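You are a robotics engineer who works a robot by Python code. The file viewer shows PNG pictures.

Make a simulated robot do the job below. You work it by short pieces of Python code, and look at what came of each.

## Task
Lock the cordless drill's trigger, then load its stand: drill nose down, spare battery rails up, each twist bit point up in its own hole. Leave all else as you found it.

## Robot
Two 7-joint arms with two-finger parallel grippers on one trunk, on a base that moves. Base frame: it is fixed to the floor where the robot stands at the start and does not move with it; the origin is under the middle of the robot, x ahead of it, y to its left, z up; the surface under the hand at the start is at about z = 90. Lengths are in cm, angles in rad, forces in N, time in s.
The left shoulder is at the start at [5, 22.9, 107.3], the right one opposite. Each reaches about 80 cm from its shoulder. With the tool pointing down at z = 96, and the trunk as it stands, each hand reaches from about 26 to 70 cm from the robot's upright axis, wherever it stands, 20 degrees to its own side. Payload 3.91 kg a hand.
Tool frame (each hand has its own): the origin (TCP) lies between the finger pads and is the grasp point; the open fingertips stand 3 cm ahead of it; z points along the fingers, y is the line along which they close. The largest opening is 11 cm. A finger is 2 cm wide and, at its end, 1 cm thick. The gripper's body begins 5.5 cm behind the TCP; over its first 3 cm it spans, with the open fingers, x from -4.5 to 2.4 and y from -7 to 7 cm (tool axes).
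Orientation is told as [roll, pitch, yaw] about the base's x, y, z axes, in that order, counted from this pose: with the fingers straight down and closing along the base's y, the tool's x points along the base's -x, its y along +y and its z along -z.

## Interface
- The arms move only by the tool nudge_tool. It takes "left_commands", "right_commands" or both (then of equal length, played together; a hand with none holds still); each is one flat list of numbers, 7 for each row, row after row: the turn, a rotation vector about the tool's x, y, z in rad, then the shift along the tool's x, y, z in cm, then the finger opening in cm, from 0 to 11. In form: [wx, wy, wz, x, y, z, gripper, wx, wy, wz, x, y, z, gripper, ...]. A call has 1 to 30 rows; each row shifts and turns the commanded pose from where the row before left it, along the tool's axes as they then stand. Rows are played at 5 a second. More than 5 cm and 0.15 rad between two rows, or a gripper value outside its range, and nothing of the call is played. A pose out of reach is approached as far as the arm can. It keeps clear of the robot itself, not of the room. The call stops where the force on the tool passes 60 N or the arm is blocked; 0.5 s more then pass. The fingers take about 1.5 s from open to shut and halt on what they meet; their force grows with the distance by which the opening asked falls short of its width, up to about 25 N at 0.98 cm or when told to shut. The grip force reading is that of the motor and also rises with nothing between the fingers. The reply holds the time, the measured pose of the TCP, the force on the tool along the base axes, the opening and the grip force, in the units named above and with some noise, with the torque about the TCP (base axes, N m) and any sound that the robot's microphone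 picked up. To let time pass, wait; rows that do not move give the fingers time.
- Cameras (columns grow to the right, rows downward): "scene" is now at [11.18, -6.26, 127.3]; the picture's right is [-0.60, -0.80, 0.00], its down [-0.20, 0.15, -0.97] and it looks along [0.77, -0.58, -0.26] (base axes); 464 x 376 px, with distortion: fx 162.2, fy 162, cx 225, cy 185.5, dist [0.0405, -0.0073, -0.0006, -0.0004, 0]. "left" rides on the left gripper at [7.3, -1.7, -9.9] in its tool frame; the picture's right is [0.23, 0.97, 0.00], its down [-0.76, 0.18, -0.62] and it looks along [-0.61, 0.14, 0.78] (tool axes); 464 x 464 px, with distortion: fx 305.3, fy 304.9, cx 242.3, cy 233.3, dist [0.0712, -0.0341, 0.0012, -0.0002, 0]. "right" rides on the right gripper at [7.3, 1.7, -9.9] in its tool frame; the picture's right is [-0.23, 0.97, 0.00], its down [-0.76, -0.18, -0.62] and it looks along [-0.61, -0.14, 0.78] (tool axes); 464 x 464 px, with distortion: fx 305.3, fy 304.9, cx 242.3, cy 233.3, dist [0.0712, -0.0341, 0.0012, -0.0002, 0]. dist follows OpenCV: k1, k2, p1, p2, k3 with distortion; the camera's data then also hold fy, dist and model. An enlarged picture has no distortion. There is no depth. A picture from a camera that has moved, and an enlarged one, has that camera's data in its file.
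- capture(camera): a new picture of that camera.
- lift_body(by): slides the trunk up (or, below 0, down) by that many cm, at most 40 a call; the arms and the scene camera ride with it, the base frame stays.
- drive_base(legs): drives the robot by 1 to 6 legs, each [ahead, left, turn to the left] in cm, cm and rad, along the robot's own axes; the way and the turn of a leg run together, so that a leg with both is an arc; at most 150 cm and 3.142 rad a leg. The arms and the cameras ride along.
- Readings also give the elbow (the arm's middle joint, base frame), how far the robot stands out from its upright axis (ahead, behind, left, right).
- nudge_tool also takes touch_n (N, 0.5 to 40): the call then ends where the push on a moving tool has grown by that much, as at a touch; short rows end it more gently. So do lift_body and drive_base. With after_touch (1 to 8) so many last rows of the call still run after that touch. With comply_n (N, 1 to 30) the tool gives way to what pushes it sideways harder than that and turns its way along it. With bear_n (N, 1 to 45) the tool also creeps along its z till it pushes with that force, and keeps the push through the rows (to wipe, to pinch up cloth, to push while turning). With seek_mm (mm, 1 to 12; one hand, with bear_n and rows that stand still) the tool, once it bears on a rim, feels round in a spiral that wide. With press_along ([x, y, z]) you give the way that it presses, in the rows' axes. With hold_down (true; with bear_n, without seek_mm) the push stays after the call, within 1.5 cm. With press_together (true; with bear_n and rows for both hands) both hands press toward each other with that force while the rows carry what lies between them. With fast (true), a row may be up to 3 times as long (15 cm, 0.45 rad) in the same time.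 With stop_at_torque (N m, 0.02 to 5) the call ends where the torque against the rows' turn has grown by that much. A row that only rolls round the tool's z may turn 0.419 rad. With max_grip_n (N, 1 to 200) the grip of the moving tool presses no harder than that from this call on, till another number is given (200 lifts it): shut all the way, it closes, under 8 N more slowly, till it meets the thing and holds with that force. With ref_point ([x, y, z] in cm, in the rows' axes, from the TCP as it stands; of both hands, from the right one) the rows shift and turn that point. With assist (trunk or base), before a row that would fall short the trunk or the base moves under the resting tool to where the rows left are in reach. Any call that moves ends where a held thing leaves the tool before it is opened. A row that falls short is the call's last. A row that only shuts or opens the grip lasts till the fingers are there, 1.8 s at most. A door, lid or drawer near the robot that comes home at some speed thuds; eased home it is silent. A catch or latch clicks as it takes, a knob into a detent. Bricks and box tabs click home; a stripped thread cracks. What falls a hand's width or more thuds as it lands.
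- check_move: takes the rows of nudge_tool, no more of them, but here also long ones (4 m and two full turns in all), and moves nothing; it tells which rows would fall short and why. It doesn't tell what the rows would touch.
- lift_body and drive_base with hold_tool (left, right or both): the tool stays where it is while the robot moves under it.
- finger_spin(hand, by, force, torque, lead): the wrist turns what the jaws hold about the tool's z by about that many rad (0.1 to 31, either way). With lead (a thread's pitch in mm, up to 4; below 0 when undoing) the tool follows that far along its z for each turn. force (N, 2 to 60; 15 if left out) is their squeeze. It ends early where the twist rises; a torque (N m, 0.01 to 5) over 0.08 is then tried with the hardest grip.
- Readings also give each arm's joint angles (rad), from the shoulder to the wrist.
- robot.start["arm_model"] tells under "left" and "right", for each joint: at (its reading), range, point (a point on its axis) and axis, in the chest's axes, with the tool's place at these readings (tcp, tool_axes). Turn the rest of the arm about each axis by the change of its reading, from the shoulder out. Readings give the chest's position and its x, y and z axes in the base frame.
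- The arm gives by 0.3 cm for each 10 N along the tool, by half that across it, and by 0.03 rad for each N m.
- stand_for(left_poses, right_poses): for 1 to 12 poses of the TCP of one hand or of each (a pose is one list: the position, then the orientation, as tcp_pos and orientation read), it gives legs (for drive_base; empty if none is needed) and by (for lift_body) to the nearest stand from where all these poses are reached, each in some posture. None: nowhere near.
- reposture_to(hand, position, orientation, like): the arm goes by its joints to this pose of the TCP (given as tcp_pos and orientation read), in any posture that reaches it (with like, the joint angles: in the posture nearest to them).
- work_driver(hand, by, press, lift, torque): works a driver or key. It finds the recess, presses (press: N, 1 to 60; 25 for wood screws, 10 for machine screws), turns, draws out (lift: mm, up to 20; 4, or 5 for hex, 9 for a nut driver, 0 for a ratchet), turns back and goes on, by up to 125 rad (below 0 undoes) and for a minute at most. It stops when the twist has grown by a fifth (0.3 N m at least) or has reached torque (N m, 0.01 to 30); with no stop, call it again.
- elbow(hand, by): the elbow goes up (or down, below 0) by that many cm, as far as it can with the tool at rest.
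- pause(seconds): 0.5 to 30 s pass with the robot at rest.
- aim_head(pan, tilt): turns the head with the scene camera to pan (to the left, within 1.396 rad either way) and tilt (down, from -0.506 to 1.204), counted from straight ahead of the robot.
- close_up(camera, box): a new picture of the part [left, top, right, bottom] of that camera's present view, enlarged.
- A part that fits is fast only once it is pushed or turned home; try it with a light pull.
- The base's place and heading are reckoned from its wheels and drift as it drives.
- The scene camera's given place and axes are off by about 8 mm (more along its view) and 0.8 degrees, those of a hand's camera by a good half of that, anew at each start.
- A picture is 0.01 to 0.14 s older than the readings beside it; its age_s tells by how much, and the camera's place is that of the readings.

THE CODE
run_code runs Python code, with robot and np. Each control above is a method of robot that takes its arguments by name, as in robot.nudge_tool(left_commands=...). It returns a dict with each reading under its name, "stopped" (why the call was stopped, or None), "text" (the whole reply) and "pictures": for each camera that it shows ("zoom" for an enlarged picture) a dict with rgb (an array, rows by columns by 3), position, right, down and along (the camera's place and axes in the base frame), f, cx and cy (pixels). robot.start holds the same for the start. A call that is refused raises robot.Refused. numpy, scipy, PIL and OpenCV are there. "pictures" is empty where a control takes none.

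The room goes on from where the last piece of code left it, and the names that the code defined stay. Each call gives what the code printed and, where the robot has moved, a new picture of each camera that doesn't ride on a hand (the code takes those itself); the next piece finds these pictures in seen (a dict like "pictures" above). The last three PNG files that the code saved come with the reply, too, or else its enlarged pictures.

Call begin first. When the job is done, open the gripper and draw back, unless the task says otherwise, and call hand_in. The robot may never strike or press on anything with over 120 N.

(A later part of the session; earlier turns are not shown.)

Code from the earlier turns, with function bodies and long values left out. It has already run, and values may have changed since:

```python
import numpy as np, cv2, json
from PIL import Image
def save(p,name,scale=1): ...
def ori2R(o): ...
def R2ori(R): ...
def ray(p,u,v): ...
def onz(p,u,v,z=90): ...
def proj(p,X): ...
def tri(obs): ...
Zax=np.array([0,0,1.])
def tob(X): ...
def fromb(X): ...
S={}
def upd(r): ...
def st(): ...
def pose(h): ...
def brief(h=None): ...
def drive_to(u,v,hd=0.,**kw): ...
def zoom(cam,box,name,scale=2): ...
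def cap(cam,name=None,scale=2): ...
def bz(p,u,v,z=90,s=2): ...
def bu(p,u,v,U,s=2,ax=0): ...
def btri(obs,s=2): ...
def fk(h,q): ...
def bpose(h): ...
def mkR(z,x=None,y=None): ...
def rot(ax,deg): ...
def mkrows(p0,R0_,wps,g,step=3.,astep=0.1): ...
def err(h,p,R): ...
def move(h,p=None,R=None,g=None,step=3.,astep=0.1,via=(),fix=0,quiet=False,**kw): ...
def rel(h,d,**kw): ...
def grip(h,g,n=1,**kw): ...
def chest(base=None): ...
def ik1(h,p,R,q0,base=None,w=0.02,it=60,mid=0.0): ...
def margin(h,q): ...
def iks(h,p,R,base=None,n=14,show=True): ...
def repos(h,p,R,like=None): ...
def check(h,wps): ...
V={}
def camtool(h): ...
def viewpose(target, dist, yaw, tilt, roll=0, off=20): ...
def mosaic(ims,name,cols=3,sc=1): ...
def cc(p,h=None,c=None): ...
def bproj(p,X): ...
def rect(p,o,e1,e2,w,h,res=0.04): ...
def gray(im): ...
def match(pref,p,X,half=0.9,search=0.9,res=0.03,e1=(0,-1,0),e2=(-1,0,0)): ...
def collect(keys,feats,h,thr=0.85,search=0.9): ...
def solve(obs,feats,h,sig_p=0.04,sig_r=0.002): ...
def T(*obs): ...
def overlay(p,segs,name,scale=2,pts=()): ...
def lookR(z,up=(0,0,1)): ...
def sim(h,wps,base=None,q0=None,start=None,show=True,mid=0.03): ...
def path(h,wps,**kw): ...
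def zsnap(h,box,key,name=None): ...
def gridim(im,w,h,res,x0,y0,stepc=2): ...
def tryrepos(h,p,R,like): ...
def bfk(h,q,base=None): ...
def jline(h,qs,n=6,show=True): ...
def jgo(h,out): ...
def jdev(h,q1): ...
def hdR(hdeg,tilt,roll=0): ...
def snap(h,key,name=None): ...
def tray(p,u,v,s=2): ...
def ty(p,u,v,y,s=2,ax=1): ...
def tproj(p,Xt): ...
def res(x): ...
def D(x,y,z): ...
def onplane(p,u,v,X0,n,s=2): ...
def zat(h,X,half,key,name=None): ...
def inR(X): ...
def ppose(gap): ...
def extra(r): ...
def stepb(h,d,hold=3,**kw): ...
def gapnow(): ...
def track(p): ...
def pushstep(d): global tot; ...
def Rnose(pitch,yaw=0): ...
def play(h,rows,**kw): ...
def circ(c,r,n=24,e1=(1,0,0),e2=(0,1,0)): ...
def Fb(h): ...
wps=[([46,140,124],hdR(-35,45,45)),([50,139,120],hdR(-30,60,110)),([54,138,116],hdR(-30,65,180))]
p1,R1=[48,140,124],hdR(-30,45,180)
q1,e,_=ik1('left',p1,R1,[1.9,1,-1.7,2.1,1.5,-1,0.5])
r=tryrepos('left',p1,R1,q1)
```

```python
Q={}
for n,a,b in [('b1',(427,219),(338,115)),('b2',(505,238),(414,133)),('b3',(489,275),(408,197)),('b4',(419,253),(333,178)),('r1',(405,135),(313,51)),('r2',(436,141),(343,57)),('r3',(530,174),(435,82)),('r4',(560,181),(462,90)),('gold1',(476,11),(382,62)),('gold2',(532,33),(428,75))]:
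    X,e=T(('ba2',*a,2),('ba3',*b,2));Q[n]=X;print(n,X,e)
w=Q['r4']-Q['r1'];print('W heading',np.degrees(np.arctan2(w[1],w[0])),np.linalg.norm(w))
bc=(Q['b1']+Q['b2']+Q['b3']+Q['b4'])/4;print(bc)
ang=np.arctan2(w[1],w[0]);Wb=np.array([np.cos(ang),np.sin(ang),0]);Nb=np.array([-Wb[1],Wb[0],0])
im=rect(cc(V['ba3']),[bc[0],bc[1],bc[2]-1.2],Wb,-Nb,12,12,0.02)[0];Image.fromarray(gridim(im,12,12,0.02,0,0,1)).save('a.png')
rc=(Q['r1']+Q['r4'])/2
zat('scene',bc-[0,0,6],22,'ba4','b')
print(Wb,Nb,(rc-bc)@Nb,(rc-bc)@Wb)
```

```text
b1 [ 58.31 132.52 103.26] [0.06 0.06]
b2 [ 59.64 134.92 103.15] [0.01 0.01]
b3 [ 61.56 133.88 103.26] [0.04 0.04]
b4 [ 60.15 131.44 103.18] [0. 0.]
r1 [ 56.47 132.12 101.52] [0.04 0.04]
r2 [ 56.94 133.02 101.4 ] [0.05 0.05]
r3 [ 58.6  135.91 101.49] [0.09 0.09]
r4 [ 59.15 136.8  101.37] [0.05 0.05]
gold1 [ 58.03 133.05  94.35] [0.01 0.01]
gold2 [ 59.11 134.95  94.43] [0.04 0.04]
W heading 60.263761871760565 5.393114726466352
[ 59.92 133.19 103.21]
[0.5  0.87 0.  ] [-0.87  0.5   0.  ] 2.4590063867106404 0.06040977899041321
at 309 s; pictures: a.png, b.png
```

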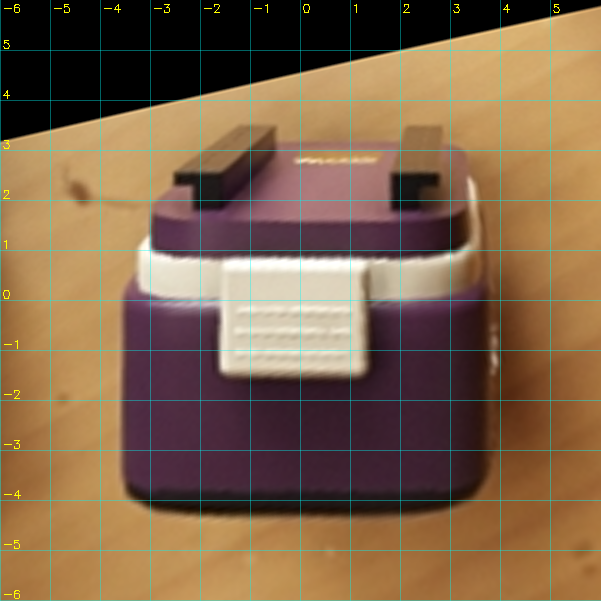

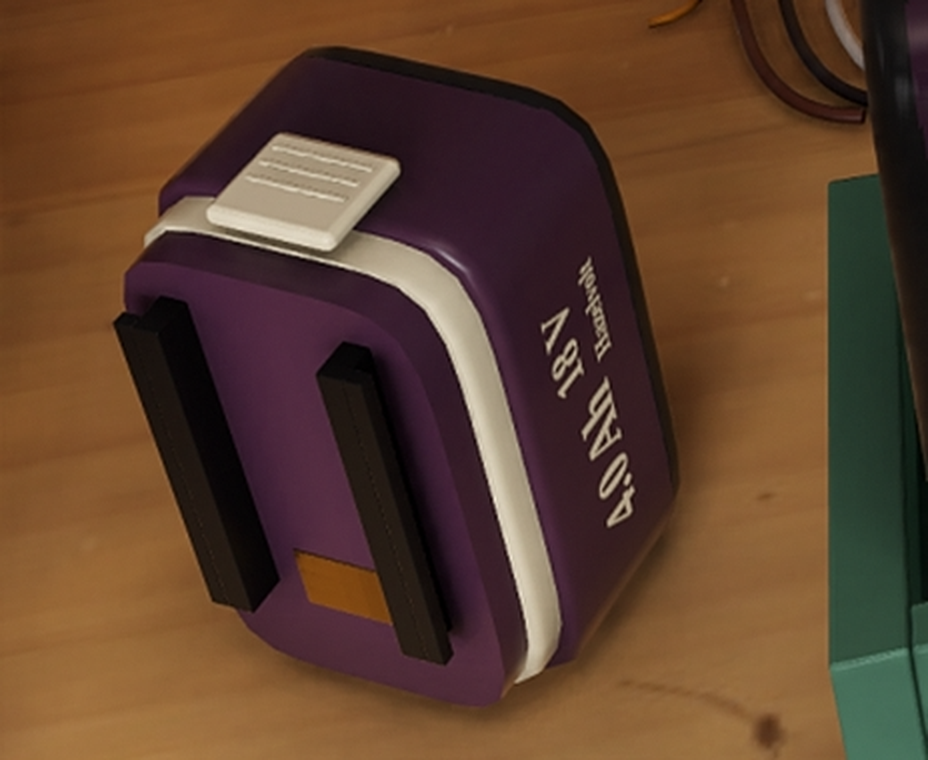

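```python
X,e=T(('ba1',810,247,2),('ba3',824,327,2));print('screw on box',X,e)
print('edge',bz(cc(V['ba3']),778,0,X[2]-.4),bz(cc(V['ba3']),803,460,X[2]-.4),bz(cc(V['ba1']),790,342,X[2]-.4),bz(cc(V['ba1']),811,0,X[2]-.4))
print('bench',T(('ba2',512,372,2),('ba3',483,553,2)),T(('ba2',598,346,2),('ba3',563,491,2)),T(('ba2',207,143,2),('ba3',163,298,2)))
al=np.radians(48)
Rpick=mkR(-(np.cos(al)*Zax+np.sin(al)*Nb),x=Nb)
ppick=np.array([bc[0],bc[1],90.3+7.3])+Nb*(5.3-4.2)+Wb*0.05
Rpl=hdR(90,48)
print(ppick,Rpick)
wps=[(ppick-Rpick[:,2]*10,Rpick),(ppick,Rpick),(ppick+[-3,1,12],Rpick),([48,135,115],hdR(-30,88,180)),([45,133,116],hdR(120,65)),([39,122,116],hdR(90,55)),([38.8,113.5,110],Rpl),([40.3,115.7,96.7],Rpl)]
for base in[(2,122,0,127),(2,104,0,127),(0,100,0.1,127)]:
    print(base); q0,e,_=ik1('left',*wps[0],[1.2,0.8,-1.3,1.9,1.0,-0.8,0.3],base);sim('left',wps[1:],base,q0,wps[0])
```

```text
screw on box [ 67.93 146.79 109.44] [0.05 0.05]
edge [ 58.66 145.44 109.04] [ 74.03 146.36 109.04] [ 81.97 147.2  109.04] [ 54.22 145.23 109.04]
bench (array([ 96.07, 125.7 ,  89.92]), array([0.15, 0.15])) (array([ 90.06, 134.68,  90.46]), array([0.05, 0.05])) (array([ 66.1 , 113.26,  90.02]), array([0.02, 0.02]))
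[ 58.99 133.78  97.6 ] [[-0.58  0.5   0.65]
 [ 0.33  0.87 -0.37]
 [-0.74  0.   -0.67]]
(2, 122, 0, 127)
   [ 58.99 133.78  97.6 ] q [ 0.98  0.72 -1.3   1.7   0.66 -0.75  0.64] e 0.0 m 0.81 elb [ 27.7  163.82 113.63] wr [ 46.71 140.78 110.31]
   [ 55.99 134.78 109.6 ] q [ 1.13  0.84 -1.19  1.97  0.86 -1.01  0.64] e 0.0 m 0.55 elb [ 27.37 166.7  118.33] wr [ 43.71 141.78 122.31]
   [ 48. 135. 115.] q [ 1.52  0.6  -1.29  1.75  1.56 -1.8   0.62] e 0.0 m 0.21 elb [ 33.62 160.9  126.27] wr [ 47.41 135.33 133.99]
   [ 45. 133. 116.] q [ 1.79  0.34 -1.67  1.55  1.85 -1.98  0.16] e 0.0 m 0.02 elb [ 36.23 153.26 133.38] wr [ 49.   126.05 133.22]
   [ 39. 122. 116.] q [ 1.9  -0.07 -1.76  1.53  1.9  -1.99 -0.03] e 0.0 m 0.02 elb [ 36.23 140.62 136.61] wr [ 38.99 111.11 131.57]
   [ 38.8 113.5 110. ] q [ 1.77 -0.4  -1.88  1.17  1.85 -2.   -0.08] e 2.04 m 0.01 elb [ 34.42 131.17 132.  ] wr [ 38.56 102.36 124.48]
   [ 40.3 115.7  96.7] q [ 1.33 -0.39 -1.87  0.98  1.38 -2.   -0.16] e 1.63 m 0.01 elb [ 33.97 131.3  119.73] wr [ 40.23 103.26 110.9 ]
(2, 104, 0, 127)
   [ 58.99 133.78  97.6 ] q [ 0.97  1.09 -1.3   1.61  1.29 -0.48 -0.  ] e 0.0 m 0.91 elb [ 20.64 153.43 118.3 ] wr [ 46.71 140.77 110.31]
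   [ 55.99 134.78 109.6 ] q [ 1.09  1.27 -1.15  1.85  1.39 -0.73  0.06] e 0.0 m 0.66 elb [ 17.19 155.93 122.65] wr [ 43.71 141.77 122.31]
   [ 48. 135. 115.] q [ 1.46  1.04 -1.2   1.76  1.56 -1.81  0.19] e 0.0 m 0.19 elb [ 24.28 152.69 125.81] wr [ 47.41 135.32 133.99]
   [ 45. 133. 116.] q [ 1.88  0.82 -1.78  1.74  1.71 -1.98 -0.17] e 0.0 m 0.02 elb [ 28.69 148.21 133.4 ] wr [ 49.   126.04 133.22]
   [ 39. 122. 116.] q [ 1.94  0.5  -1.82  2.02  1.76 -1.99 -0.14] e 0.0 m 0.02 elb [ 33.35 140.19 136.7 ] wr [ 38.99 111.11 131.57]
   [ 38.8 113.5 110. ] q [ 1.83  0.13 -1.92  1.79  1.77 -1.94  0.01] e 0.0 m 0.06 elb [ 37.12 129.03 134.31] wr [ 38.79 100.79 124.12]
   [ 40.3 115.7  96.7] q [ 1.59  0.11 -2.12  1.66  1.52 -1.76 -0.01] e 0.0 m 0.25 elb [ 38.02 128.6  126.4 ] wr [ 40.29 102.99 110.82]
(0, 100, 0.1, 127)
   [ 58.99 133.78  97.6 ] q [ 1.04  0.91 -1.29  1.34  1.57 -0.55 -0.37] e 0.0 m 1.17 elb [ 18.38 148.19 117.07] wr [ 46.71 140.77 110.31]
   [ 55.99 134.78 109.6 ] q [ 1.17  1.08 -1.18  1.61  1.53 -0.78 -0.19] e 0.0 m 0.91 elb [ 15.17 151.18 121.42] wr [ 43.71 141.77 122.31]
   [ 48. 135. 115.] q [ 1.54  0.89 -1.3   1.53  1.54 -1.78  0.  ] e 0.0 m 0.23 elb [ 21.21 148.23 126.87] wr [ 47.41 135.32 133.99]
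   [ 45. 133. 116.] q [ 1.81  0.7  -1.73  1.53  1.6  -1.99 -0.37] e 0.0 m 0.02 elb [ 25.01 144.16 132.59] wr [ 49.   126.04 133.22]
   [ 39. 122. 116.] q [ 1.9   0.49 -1.8   1.91  1.63 -1.99 -0.33] e 0.0 m 0.01 elb [ 28.12 138.82 135.79] wr [ 38.99 111.11 131.57]
   [ 38.8 113.5 110. ] q [ 1.81  0.14 -1.91  1.73  1.66 -1.96 -0.15] e 0.0 m 0.04 elb [ 32.58 128.65 133.57] wr [ 38.79 100.79 124.12]
   [ 40.3 115.7  96.7] q [ 1.57  0.11 -2.09  1.59  1.43 -1.77 -0.17] e 0.0 m 0.24 elb [ 33.36 128.09 125.86] wr [ 40.29 102.99 110.82]
at 309 s; pictures: none, as the robot has not moved
```

```python
al=np.radians(39)
Rpick=mkR(-(np.cos(al)*Zax+np.sin(al)*Nb),x=Nb)
ppick=np.array([bc[0],bc[1],90.1+7.6])+Nb*(5.1-4.2)+Wb*0.05
Rpl=hdR(90,39)
def boxd(P_,lo,hi):
    P_=np.atleast_2d(P_);return np.linalg.norm(np.maximum(0,np.maximum(np.array(lo)-P_,P_-np.array(hi))),axis=1).min()
def handpts(p,R,w):
    L_=[]
    for y in(-5.8,5.8):
        for x in(-4.5,2.4):
            for z in(-5.5,-8,-10.5): L_.append([x,y,z])
    for y in(-w/2-1.7,w/2+1.7):
        for x in(-1,1):
            for z in(-7,-3,0): L_.append([x,y,z])
    for dx in(-1.8,1.8):
        for dy in(-1.8,1.8):
            for dz in(-2,1): L_.append([7.3+dx,-1.7+dy,-9.9+dz])
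    return np.array(L_)@R.T+p
BOX=([39,144.6,90],[90,170,109])
for base in[(2,122,0,127),(2,108,0,127),(2,100,0,127),(0,98,0.15,127)]:
    q,e,pts=ik1('left',ppick,Rpick,[1.2,0.8,-1.3,1.9,1.0,-0.8,0.3],base,mid=0.3)
    fa=np.linspace(pts[3],pts[5],20);print(base,q,round(e,2),pts[3],pts[5],'forearm',boxd(fa,*BOX),'hand',boxd(handpts(ppick,Rpick,10),*BOX))
for base in[(2,100,0,127),(0,98,0.15,127),(-5,90,0.2,127),(-8,85,0.3,127),(-8,85,0.45,127),(-12,90,0.1,127),(-5,80,0.5,127),(-12,80,0.2,127)]:
    o=[]
    for p in([38.8,113.5,108],[40.3,115.4,96.5]):
        q,e,pts=ik1('left',p,Rpl,[1.5,0.6,-1.4,1.7,1.5,-1.5,0],base,mid=0.3);o.append((q,round(e,2),round(margin('left',q),2),pts[3]))
    print(base,*o[0],'|',*o[1])
```

```text
(2, 122, 0, 127) [ 0.88  0.61 -1.06  1.64  0.77 -1.02  0.4 ] 0.0 [ 27.92 161.2  110.82] [ 48.76 139.6  112.46] forearm 2.6844271556219796 hand 1.680159367322517
(2, 108, 0, 127) [ 0.77  0.89 -0.9   1.62  1.07 -0.91  0.05] 0.0 [ 22.35 153.95 112.91] [ 48.76 139.6  112.46] forearm 3.627017995378395 hand 1.680159367322517
(2, 100, 0, 127) [ 0.7   0.98 -0.77  1.51  1.27 -0.89 -0.23] 0.0 [ 19.9  147.89 113.79] [ 48.76 139.6  112.46] forearm 4.49013664073077 hand 1.680159367322517
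(0, 98, 0.15, 127) [ 0.88  0.67 -0.79  1.2   1.25 -1.   -0.45] 0.0 [ 18.83 142.34 111.94] [ 48.77 139.6  112.46] forearm 5.2884822113743715 hand 1.680159367322517
(2, 100, 0, 127) [ 1.86  0.11 -2.1   1.82  1.77 -1.92  0.01] 0.0 0.08 [ 36.96 124.7  135.01] | [ 1.52  0.16 -2.12  1.66  1.44 -1.91 -0.02] 0.0 0.1 [ 37.79 126.05 124.34]
(0, 98, 0.15, 127) [ 1.83  0.01 -2.07  1.66  1.65 -1.94 -0.19] 0.0 0.06 [ 31.65 124.34 134.01] | [ 1.47  0.05 -2.06  1.48  1.3  -1.94 -0.23] 0.0 0.07 [ 32.03 125.64 122.97]
(-5, 90, 0.2, 127) [ 1.77  0.15 -2.05  1.55  1.41 -1.94 -0.45] 0.0 0.07 [ 24.67 122.25 132.27] | [ 1.39  0.17 -1.93  1.34  1.03 -1.93 -0.53] 0.0 0.08 [ 24.31 122.88 120.86]
(-8, 85, 0.3, 127) [ 1.67  0.12 -1.95  1.35  1.2  -1.94 -0.71] 0.0 0.07 [ 18.99 119.3  129.39] | [ 1.26  0.11 -1.71  1.1   0.72 -1.9  -0.85] 0.0 0.11 [ 17.77 118.45 117.36]
(-8, 85, 0.45, 127) [ 1.59 -0.08 -1.85  1.14  1.05 -1.94 -0.86] 0.0 0.07 [ 16.15 117.21 127.02] | [ 1.16 -0.13 -1.51  0.84  0.42 -1.86 -1.06] 0.0 0.15 [ 14.34 114.42 114.81]
(-12, 90, 0.1, 127) [ 1.67  0.21 -1.97  1.31  1.26 -1.97 -0.64] 0.0 0.03 [ 20.73 120.83 129.42] | [ 1.29  0.19 -1.74  1.08  0.84 -1.92 -0.75] 0.0 0.09 [ 19.68 120.22 118.25]
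(-5, 80, 0.5, 127) [ 1.63  0.03 -1.89  1.3   1.06 -1.9  -0.85] 0.0 0.11 [ 16.05 116.63 128.13] | [ 1.18  0.   -1.58  1.03  0.49 -1.85 -1.04] 0.0 0.16 [ 14.54 114.56 115.3 ]
(-12, 80, 0.2, 127) [ 1.61  0.32 -1.87  1.29  1.04 -1.93 -0.85] 0.0 0.08 [ 16.24 117.12 127.55] | [ 1.21  0.26 -1.56  1.02  0.58 -1.84 -0.99] 0.0 0.17 [ 15.11 115.06 116.32]
at 309 s; pictures: none, as the robot has not moved
```

```python
move('left',[48,150,127],hdR(-30,60,180))
drive_to(0,97,0.15); upd(robot.aim_head(pan=0.3,tilt=0.65)); brief()
wps=[([52,136,116],hdR(-30,60,180)),(ppick+[-2,0.5,9],Rpick),(ppick,Rpick),(ppick+[-3,1,12],Rpick),([46,134,113],hdR(-30,88,180)),([38,132,110],hdR(120,65)),([34,124,108],hdR(95,50)),([37,114,106],Rpl),([40.3,115.4,96.5],Rpl)]
sim('left',wps);check('left',wps)
```

```text
left at [ 48.12 149.87 126.92] err [ 0.12 -0.13 -0.08] [ 0.46 -0.29  0.57] F [-0.51  0.85 -0.1 ] w 10.94
left p [ 41.7  132.28 126.95] z [ 0.47 -0.18 -0.87] y [0.36 0.93 0.  ] F [-0.61  0.18 -0.3 ] T [-0.01 -0.   -0.03] w 10.94 gf 0.0 q [ 2.    1.2  -1.54  1.93  1.74 -1.41  0.25] elb [  9.06 150.87 132.7 ]
right p [ 44.93  70.22 128.02] z [ 0.55  0.18 -0.82] y [ 0.32 -0.95  0.  ] F [0.26 0.55 0.3 ] T [0.03 0.   0.01] w 6.55 gf 0.1 q [ 1.01  1.3  -0.3   2.17  1.5  -1.75 -2.59] elb [ 21.58  48.02 124.02]
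t 316.3 base [-0.35 97.62] hd 0.148 chest z 127.3 stopped None
   [ 52. 136. 116.] q [ 1.65  1.03 -1.53  1.53  1.7  -1.17 -0.18] e 0.0 m 0.83 elb [ 15.12 149.13 128.86] wr [ 43.76 140.74 132.45]
   [ 57.16 134.18 106.7 ] q [ 1.38  0.93 -1.47  1.4   1.64 -0.84 -0.27] e 0.0 m 1.1 elb [ 17.72 147.52 123.73] wr [ 46.77 140.1  121.46]
   [ 59.16 133.68  97.7 ] q [ 1.19  0.79 -1.41  1.19  1.62 -0.72 -0.41] e 0.0 m 1.15 elb [ 19.89 144.88 118.96] wr [ 48.77 139.6  112.46]
   [ 56.16 134.68 109.7 ] q [ 1.33  0.96 -1.3   1.45  1.58 -0.96 -0.25] e 0.0 m 1.05 elb [ 16.67 148.05 123.13] wr [ 45.77 140.6  124.46]
   [ 46. 134. 113.] q [ 1.55  0.9  -1.4   1.57  1.56 -1.7  -0.01] e 0.0 m 0.31 elb [ 18.65 147.17 127.26] wr [ 45.42 134.33 131.99]
   [ 38. 132. 110.] q [ 1.61  0.84 -1.62  1.82  1.49 -1.97 -0.23] e 0.0 m 0.04 elb [ 20.39 145.93 127.98] wr [ 42.   125.05 127.22]
   [ 34. 124. 108.] q [ 1.73  0.54 -1.9   2.05  1.47 -1.98 -0.15] e 0.0 m 0.03 elb [ 26.49 139.42 130.9 ] wr [ 35.05 111.84 122.56]
   [ 37. 114. 106.] q [ 1.72  0.06 -2.03  1.73  1.57 -1.99 -0.11] e 0.0 m 0.01 elb [ 32.07 125.8  131.15] wr [ 36.99  99.24 117.96]
   [ 40.3 115.4  96.5] q [ 1.54  0.01 -2.16  1.48  1.39 -1.85 -0.21] e 0.0 m 0.15 elb [ 32.41 124.41 125.1 ] wr [ 40.29 100.64 108.46]
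every row is in reach
at 317 s; pictures: scene
```

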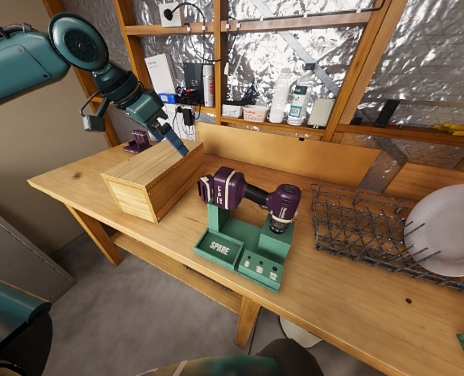

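```python
move('left',[38,116,122],hdR(-30,88,180)); st(); snap('left','p1','a')
move('left',[44,132,124],hdR(-30,75,180)); move('left',[56,136,113],hdR(-30,60,180)); st(); snap('left','ba5','b'); brief('left')
```

```text
left at [ 37.86 116.15 122.09] err [-0.14  0.15  0.09] [-0.08 -0.03 -0.21] F [ 0.7   0.12 -0.5 ] w 10.94
left at [ 44.09 131.89 124.04] err [ 0.09 -0.11  0.04] [0.2  0.01 0.47] F [ 0.8  -0.08 -0.3 ] w 10.94
left at [ 56.03 135.9  113.03] err [ 0.03 -0.1   0.03] [-0.28  0.   -0.01] F [-0.05  0.28  0.2 ] w 10.94
left p [ 56.02 135.9  113.05] z [ 0.44 -0.25 -0.86] y [ 0.5   0.87 -0.  ] F [ 0.85 -0.36 -0.9 ] T [-0.03 -0.03 -0.01] w 10.94 gf 0.1 q [ 1.61  0.91 -1.58  1.35  1.73 -1.09 -0.27] elb [ 18.57 147.34 128.58]
t 323.5 base [-0.35 97.62] hd 0.148 chest z 127.65 stopped None
at 324 s; pictures: scene, a.png, b.png
```

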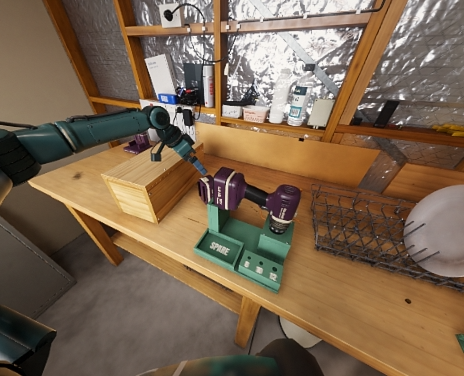

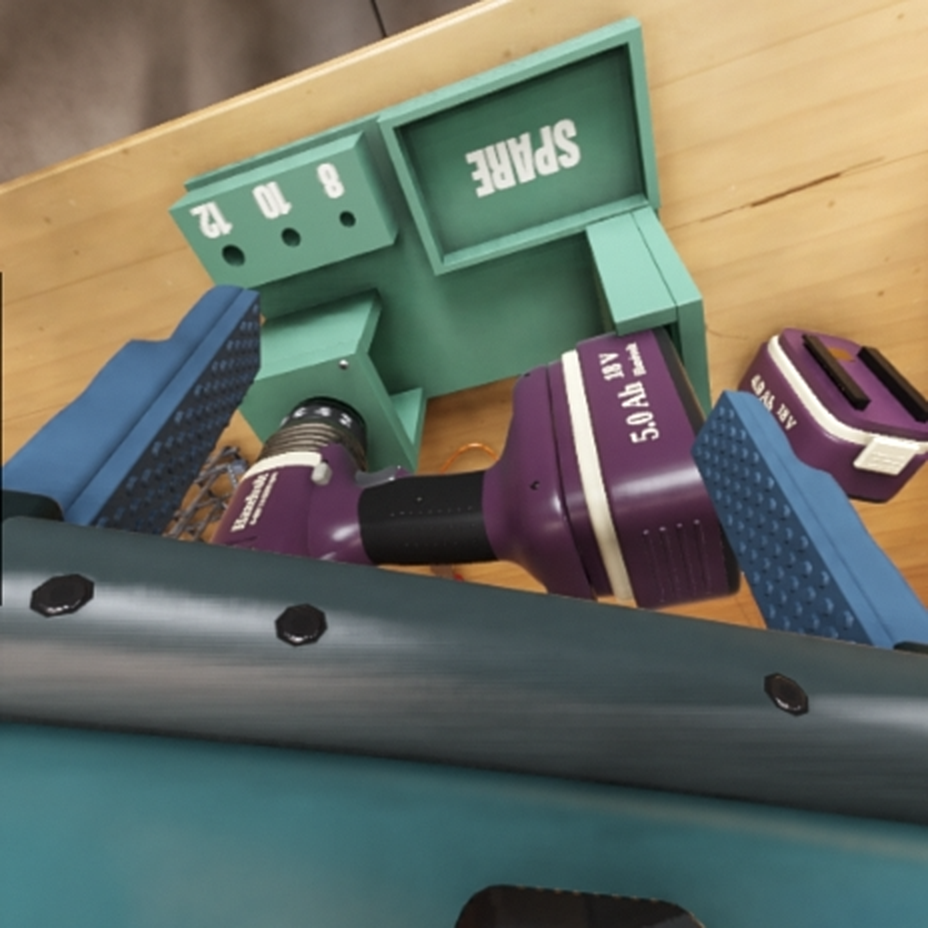

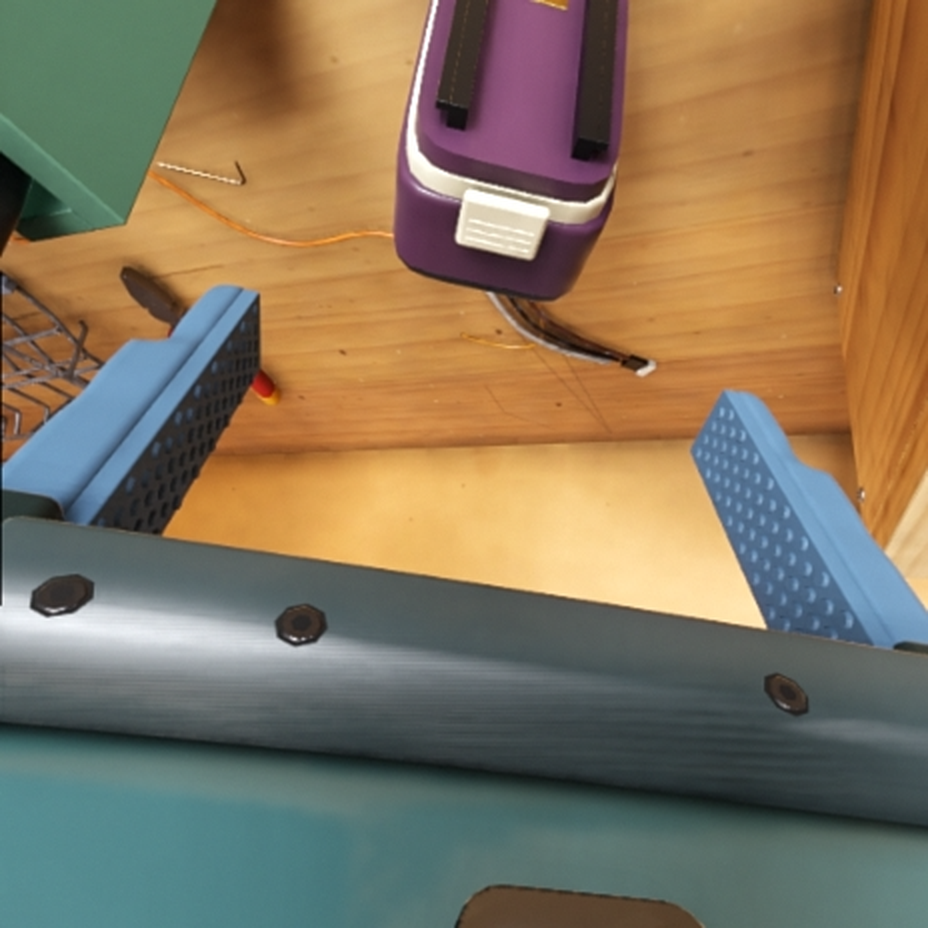

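```python
p=cc(V['p1'])
ho={k:bz(p,*uv,95.02) for k,uv in(('h8',(347,218)),('h10',(291,237)),('h12',(233,255)))};print(ho)
inn=[bz(p,*uv,93.3) for uv in[(393,127),(627,41),(648,198),(441,262)]];print('pocket inner',inn)
pc=np.mean(inn,0);e1=(inn[1]+inn[2]-inn[0]-inn[3])/2;e2=(inn[2]+inn[3]-inn[0]-inn[1])/2;print(pc,e1,e2,np.degrees(np.arctan2(e1[1],e1[0])))
print('rest',bz(p,617,326,105.7),bz(p,702,299,105.7))
p=cc(V['ba5'])
Q2={n:bz(p,*uv,Q[n][2]) for n,uv in(('b1',(465,190)),('b2',(551,208)),('b3',(534,259)),('b4',(456,241)),('r1',(436,101)),('r2',(469,108)),('r3',(575,141)),('r4',(609,148)))}
for n in Q2: print(n,Q2[n],Q2[n]-Q[n])
w=Q2['r4']-Q2['r1'];print(np.degrees(np.arctan2(w[1],w[0])))
sh=np.mean([Q2[n]-Q[n] for n in Q2],0);print(sh)
im=rect(cc(V['p1']),[42,111,93.3],[0,-1,0],[-1,0,0],32,16,0.035)[0];Image.fromarray(gridim(im,32,16,0.035,-111,42,2)).save('a.png')
```

```text
{'h8': array([ 39.61, 106.54,  95.02]), 'h10': array([ 39.65, 102.81,  95.02]), 'h12': array([39.61, 98.86, 95.02])}
pocket inner [array([ 36.33, 110.69,  93.3 ]), array([ 36.39, 123.81,  93.3 ]), array([ 44.42, 123.85,  93.3 ]), array([ 44.32, 110.59,  93.3 ])]
[ 40.36 117.24  93.3 ] [ 0.08 13.19  0.  ] [ 8.01 -0.02  0.  ] 89.67193867688049
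rest [ 45.27 120.03 105.7 ] [ 45.09 123.93 105.7 ]
b1 [ 57.78 133.27 103.26] [-0.53  0.75  0.  ]
b2 [ 59.16 135.65 103.15] [-0.48  0.73  0.  ]
b3 [ 61.15 134.57 103.26] [-0.42  0.69  0.  ]
b4 [ 59.82 132.14 103.18] [-0.33  0.69  0.  ]
r1 [ 56.04 132.79 101.52] [-0.43  0.67  0.  ]
r2 [ 56.57 133.62 101.4 ] [-0.37  0.59  0.  ]
r3 [ 58.36 136.47 101.49] [-0.24  0.56  0.  ]
r4 [ 58.95 137.41 101.37] [-0.2  0.6  0. ]
57.78155766241719
[-0.37  0.66  0.  ]
at 324 s; pictures: a.png
```

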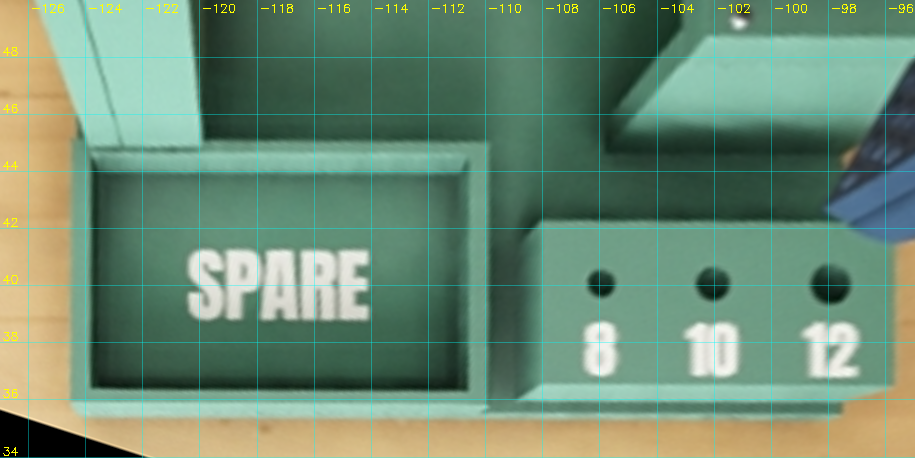

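```python
ang=np.radians(59.3);Wb=np.array([np.cos(ang),np.sin(ang),0]);Nb=np.array([-Wb[1],Wb[0],0])
bc2=bc+sh
Rpick=mkR(-(np.cos(al)*Zax+np.sin(al)*Nb),x=Nb)
ppick=np.array([bc2[0],bc2[1],90.1+7.6])+Nb*(5.1-4.2)+Wb*0.05
grip('left',10)
move('left',ppick+Nb*1.5+[0,0,8],Rpick,step=2); st()
move('left',ppick,Rpick,step=1,touch_n=3); st(); brief('left')
p=snap('left','ba6')
def BB(l,w_,n): return np.array([bc2[0],bc2[1],90.1])+Nb*(n-4.2)+Wb*(w_+.05)+Zax*l
overlay(cc(p),[[BB(11.3,-2.7,6.7),BB(11.3,2.7,6.7)],[BB(0,-3.6,4.4),BB(12.3,-3.6,4.4),BB(12.3,3.6,4.4),BB(0,3.6,4.4),BB(0,-3.6,4.4)],[BB(0,0,6),BB(12,0,6)]],'a')
zat('scene',ppick+[-5,3,5],50,'ba6s','b')
```

```text
left w 10.05 gf 0.1 F [-0.35 -0.49 -0.5 ]
left at [ 57.43 135.37 105.58] err [-0.07  0.25 -0.12] [ 0.31 -0.01  0.02] F [-0.71 -0.48  0.4 ] w 10.05
left at [ 58.87 134.07  97.84] err [ 0.07 -0.28  0.14] [-0.15  0.   -0.19] F [ 0.17  0.25 -0.2 ] w 10.05
left p [ 58.84 134.08  97.83] z [ 0.54 -0.32 -0.78] y [ 0.51  0.86 -0.  ] F [-0.49 -0.51 -0.2 ] T [-0.   -0.02  0.01] w 10.05 gf 0.0 q [ 1.3   0.81 -1.59  1.19  1.78 -0.66 -0.48] elb [ 20.25 145.31 121.09]
t 330.3 base [-0.35 97.62] hd 0.148 chest z 127.19 stopped None
at 330 s; pictures: scene, a.png, b.png
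```

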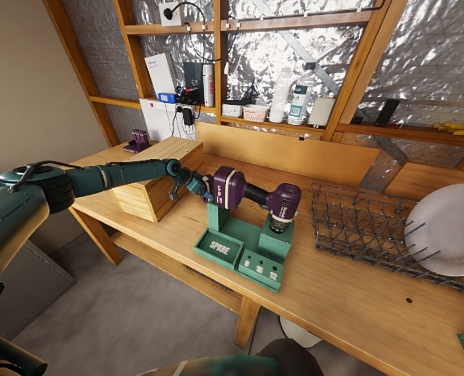

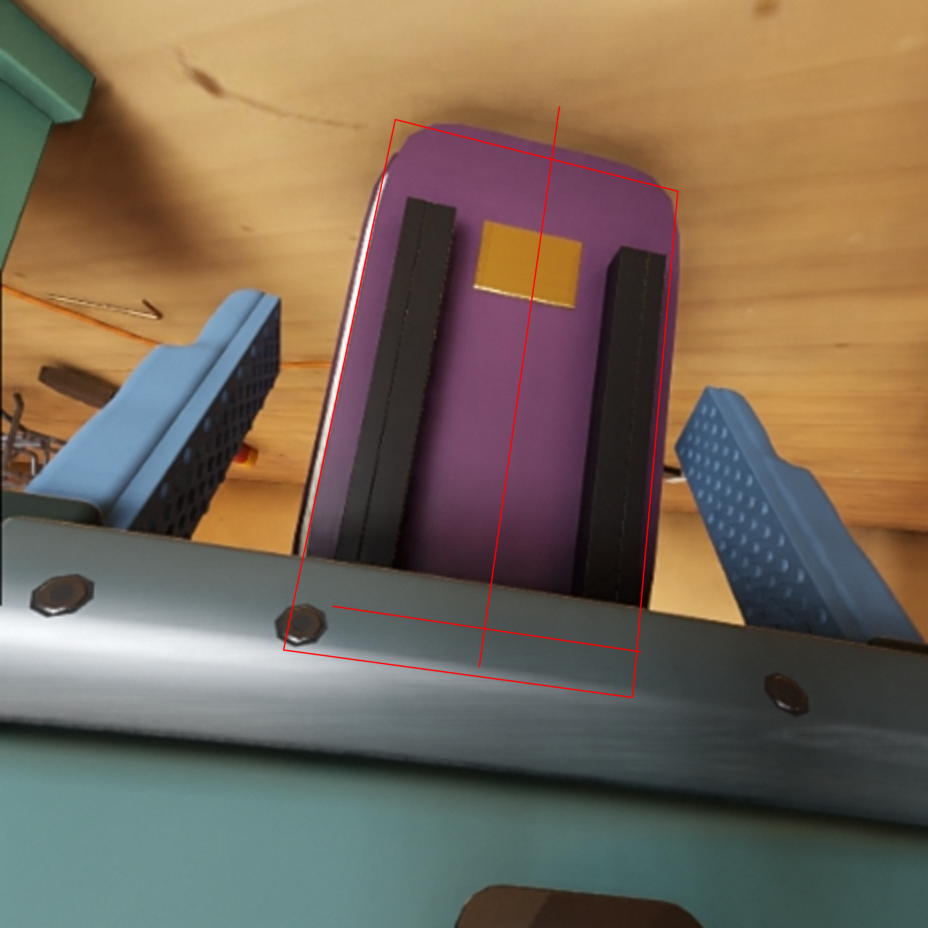

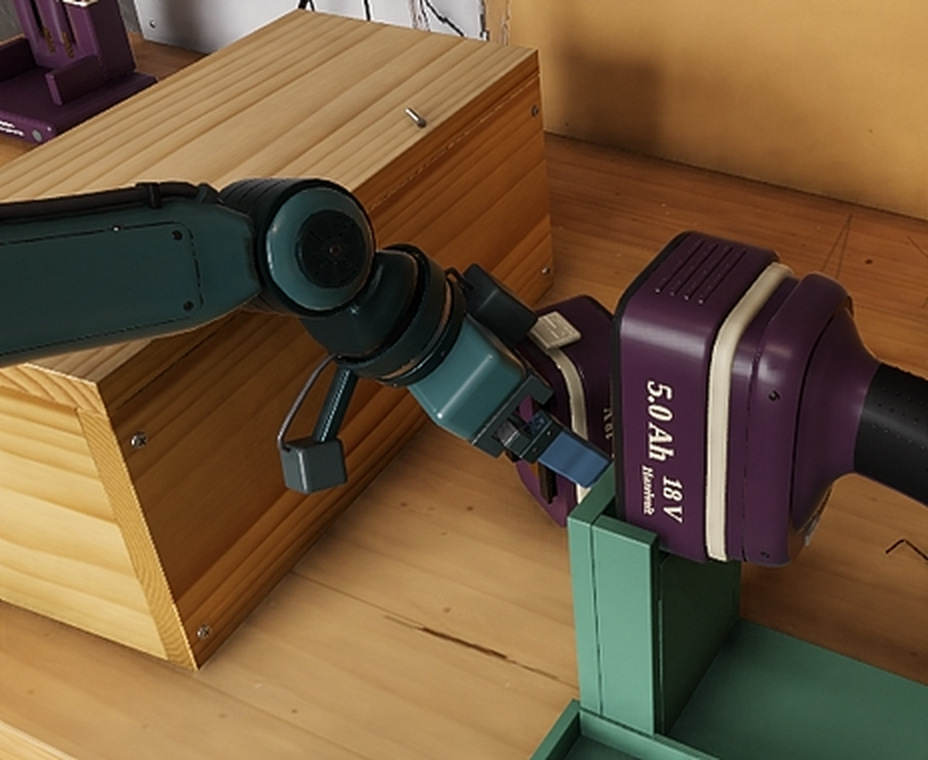

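```python
move('left',ppick+Wb*0.05-Nb*0.1,Rpick,step=0.5); st()
grip('left',8.2); grip('left',0,max_grip_n=6); grip('left',0,n=3,max_grip_n=200); st(); brief('left')
pg_,Rg_=bpose('left'); pa=snap('left','ba7')
rel('left',[0,0,2],step=0.5); upd(robot.pause(seconds=1.5)); brief('left')
pb=snap('left','ba8'); mosaic([pa['rgb'],pb['rgb']],'a',2)
```

```text
left at [ 58.9  134.45  97.66] err [-0.    0.11 -0.04] [-0.17  0.15 -0.15] F [-0.56 -0.1  -0.1 ] w 10.05
left w 8.25 gf 0.0 F [-0.24  0.53  0.6 ]
left w 7.72 gf 7.3 F [ 1.55 -1.09  0.  ]
left w 7.7 gf 24.2 F [-1.3   0.06  0.2 ]
left p [ 59.07 134.58  97.7 ] z [ 0.54 -0.32 -0.78] y [ 0.51  0.86 -0.  ] F [ 0.61 -1.04 -0.4 ] T [-0.03 -0.    0.01] w 7.7 gf 24.3 q [ 1.29  0.81 -1.59  1.17  1.79 -0.66 -0.5 ] elb [ 20.19 145.36 120.77]
t 334.4 base [-0.35 97.62] hd 0.148 chest z 127.19 stopped None
left at [ 58.92 134.6   99.51] err [-0.15  0.02 -0.19] [ 0.12  0.2  -0.06] F [-0.1   0.56 -6.5 ] w 7.7
left p [ 58.87 134.57  99.5 ] z [ 0.54 -0.32 -0.78] y [ 0.51  0.86 -0.  ] F [-0.59 -0.32 -7.  ] T [0.13 0.17 0.04] w 7.7 gf 25.0 q [ 1.33  0.83 -1.58  1.21  1.77 -0.7  -0.46] elb [ 19.9  145.53 121.89]
t 337.1 base [-0.35 97.62] hd 0.148 chest z 127.21 stopped None
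at 337 s; pictures: scene, a.png
```

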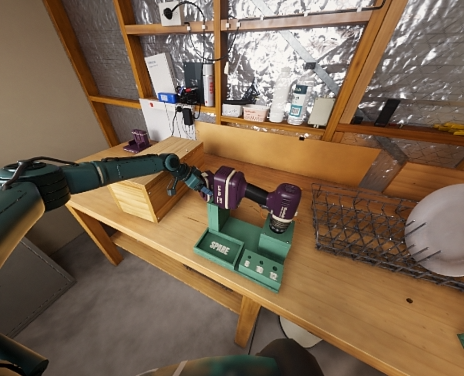

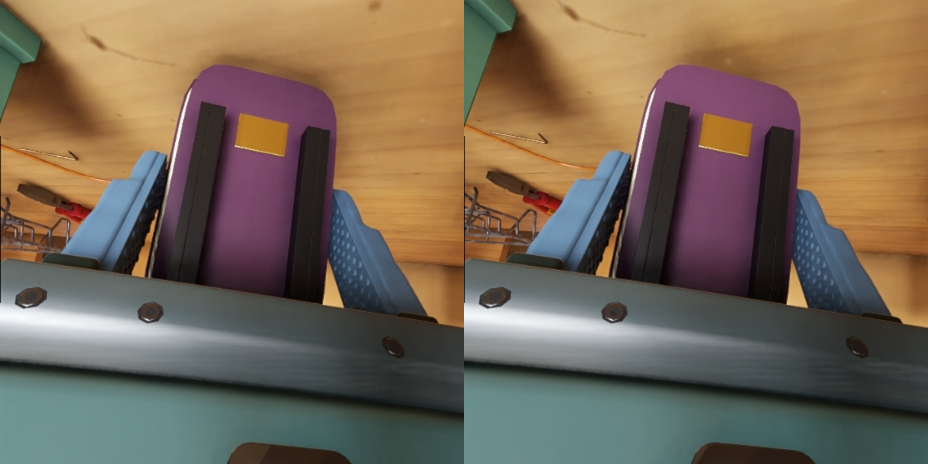

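```python
# battery frame in tool frame
Lt=Rg_.T@Zax; Nt=Rg_.T@Nb; Nt-=np.array([0,Nt[1],0]); Lt-=np.array([0,Lt[1],0]); Nt/=np.linalg.norm(Nt); Lt/=np.linalg.norm(Lt)
Ct=Rg_.T@(BB(6.2,0,0)-pg_); Ct[1]=0; print(Lt,Nt,Ct)
Rpl=np.stack([-np.array([0,1.,0]),np.array([0,0,1.]),np.cross([0,-1.,0],[0,0,1.])],1)@np.linalg.inv(np.stack([Lt,Nt,np.cross(Lt,Nt)],1)); Rpl=mkR(Rpl[:,2],x=Rpl[:,0]); print(Rpl)
pfin=np.array([pc[0],pc[1],91.4])-Rpl@Ct; print(pfin)
wps=[(ppick+[-3,0.5,12],Rpick),([46,134,113],hdR(-30,88,180)),([38,132,110],hdR(120,65)),([35,124,108],hdR(95,50)),([37.5,114.5,105],Rpl)]
r=check('left',wps)
if 'every row' in r['text']:
    path('left',wps,step=1.5,astep=0.05); st(); brief('left')
    snap('left','ba9','a'); upd(robot.aim_head(pan=0.3,tilt=0.75)); zat('scene',[40,113,101],50,'ba9s','b')
```

```text
[-0.63  0.   -0.78] [ 0.78  0.   -0.63] [-2.99  0.    4.22]
[[ 0.    1.    0.  ]
 [ 0.63 -0.    0.78]
 [ 0.78  0.   -0.63]]
[ 40.36 115.83  96.38]
every row is in reach
left at [ 37.39 114.15 105.1 ] err [-0.11 -0.35  0.1 ] [-0.16 -0.29 -0.04] F [-0.47  0.21 -7.  ] w 7.7
left p [ 37.4  114.15 105.11] z [ 0.    0.78 -0.63] y [ 1.   -0.    0.01] F [-0.64 -0.04 -6.6 ] T [-0.04  0.   -0.01] w 7.7 gf 24.6 q [ 1.82 -0.01 -2.16  1.71  1.66 -1.84 -0.12] elb [ 31.92 123.36 133.77]
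t 350.1 base [-0.35 97.62] hd 0.148 chest z 127.33 stopped None
at 351 s; pictures: scene, a.png, b.png
```

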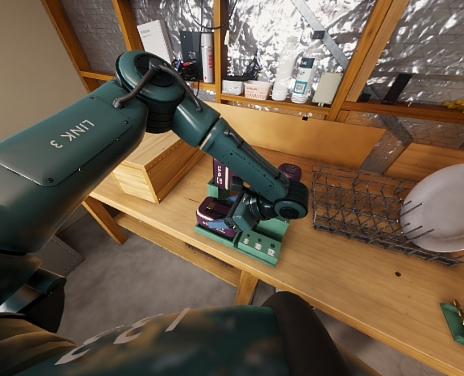

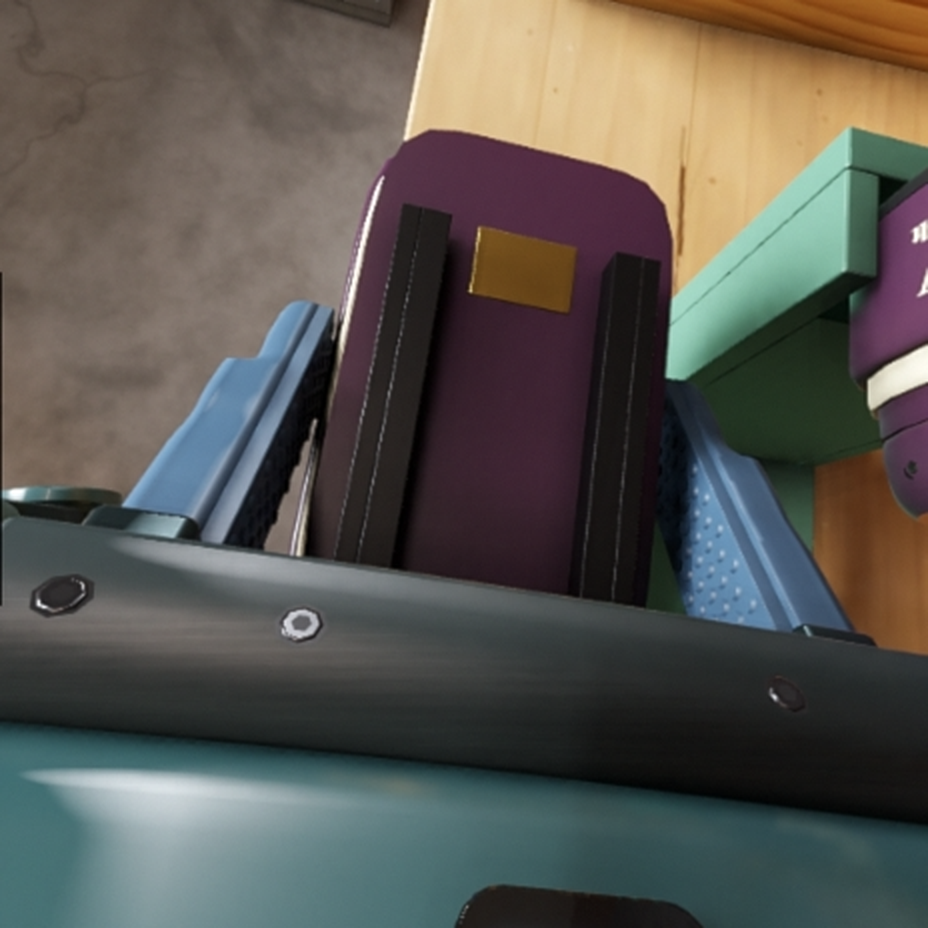

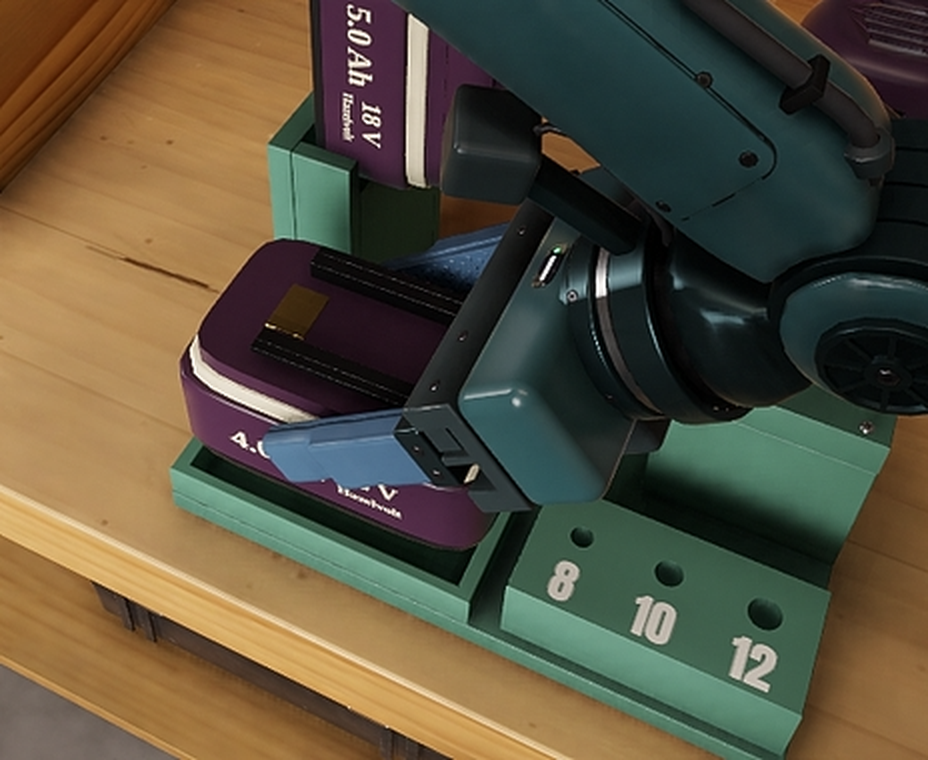

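```python
move('left',pfin+[-1.2,-0.8,4.3],Rpl,step=1,touch_n=3); st()
move('left',pfin+[0,0,2.5],Rpl,step=0.5,touch_n=3); st(); move('left',pfin+[0,0,2.5],Rpl,step=0.5,touch_n=3); st(); brief('left')
snap('left','ba10','a'); zat('scene',[39,116,95],32,'ba10s','b')
```

```text
left at [ 39.34 115.14 100.62] err [ 0.18  0.11 -0.06] [ 0.18  0.04 -0.09] F [-0.03 -0.22 -5.6 ] w 7.7
left at [ 40.33 115.88  99.06] err [-0.03  0.05  0.18] [-0.1   0.07  0.12] F [-0.74  0.52 -6.8 ] w 7.7
left at [ 40.52 115.76  98.87] err [ 0.16 -0.08 -0.01] [-0.16  0.07  0.29] F [ 0.08 -0.06 -6.  ] w 7.7
left p [ 40.52 115.75  98.86] z [-0.    0.78 -0.63] y [ 1.  0. -0.] F [-0.06 -0.08 -7.7 ] T [-0.08  0.01  0.  ] w 7.7 gf 24.7 q [ 1.67 -0.03 -2.25  1.53  1.54 -1.76 -0.2 ] elb [ 32.4  123.52 129.36]
t 357.4 base [-0.35 97.62] hd 0.148 chest z 127.33 stopped None
at 357 s; pictures: scene, a.png, b.png
```

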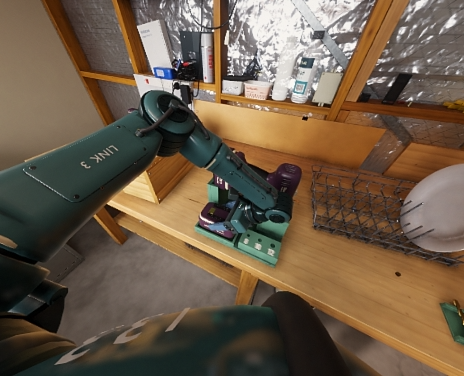

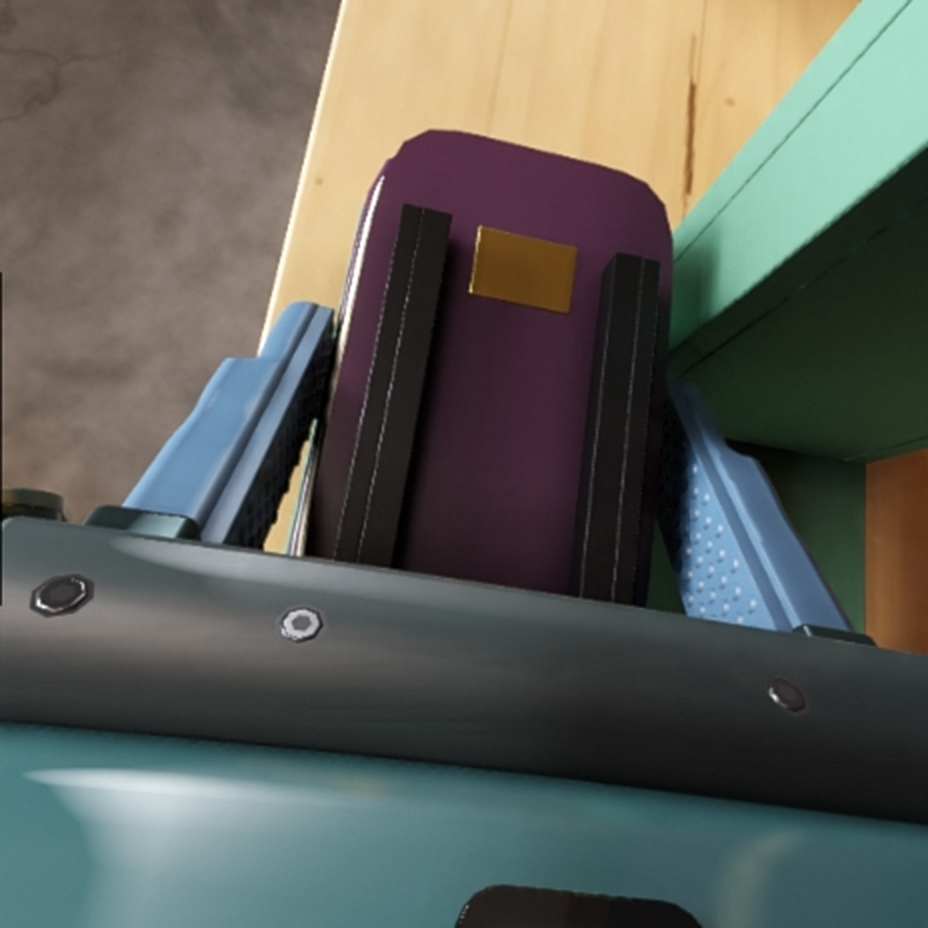

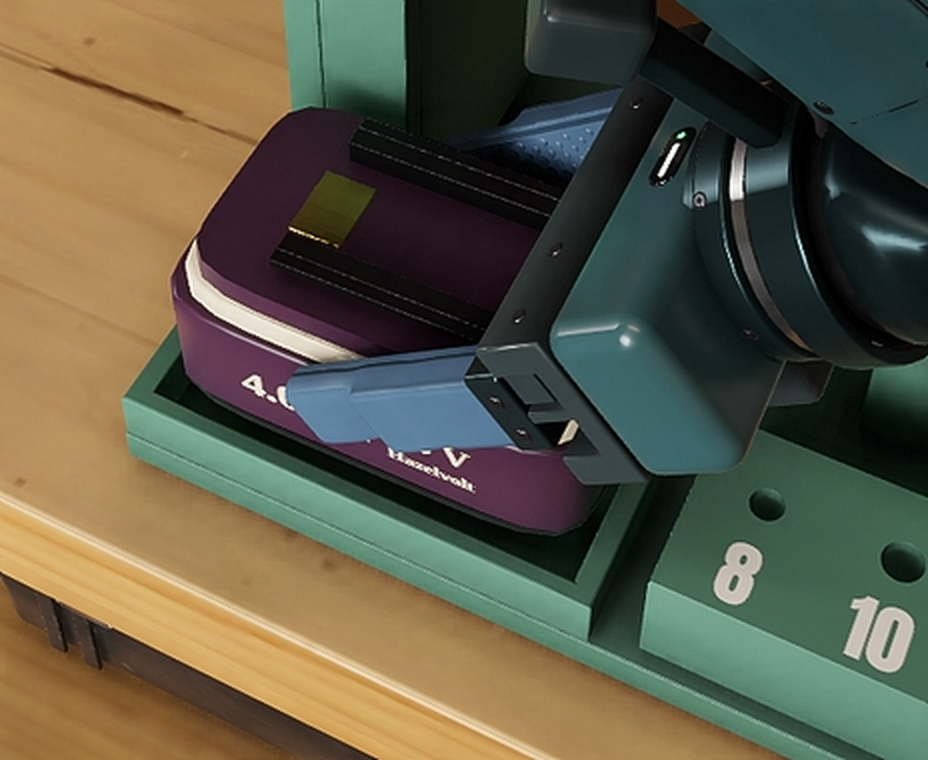

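```python
stepb('left',[-0.15,0.05,0],hold=3)
for k in range(12):
    r=stepb('left',[0,0,-0.3],hold=4)
    F=Fb('left');print(bpose('left')[0],F,tob(S['left_torque']))
    if F[2]>-4 or np.linalg.norm(F[:2])>3: break
snap('left','ba11','a'); zat('scene',[39,116,95],32,'ba11s','b')
```

```text
[ 40.21 115.72  98.45] [ 1.12  0.55 -6.9 ] [-0.08 -0.01  0.  ]
[ 40.17 115.76  98.2 ] [ 0.62  0.18 -5.9 ] [-0.03 -0.    0.  ]
[ 40.35 115.74  97.79] [ 3.11  0.25 -5.2 ] [-0.04 -0.13 -0.11]
at 362 s; pictures: scene, a.png, b.png
```

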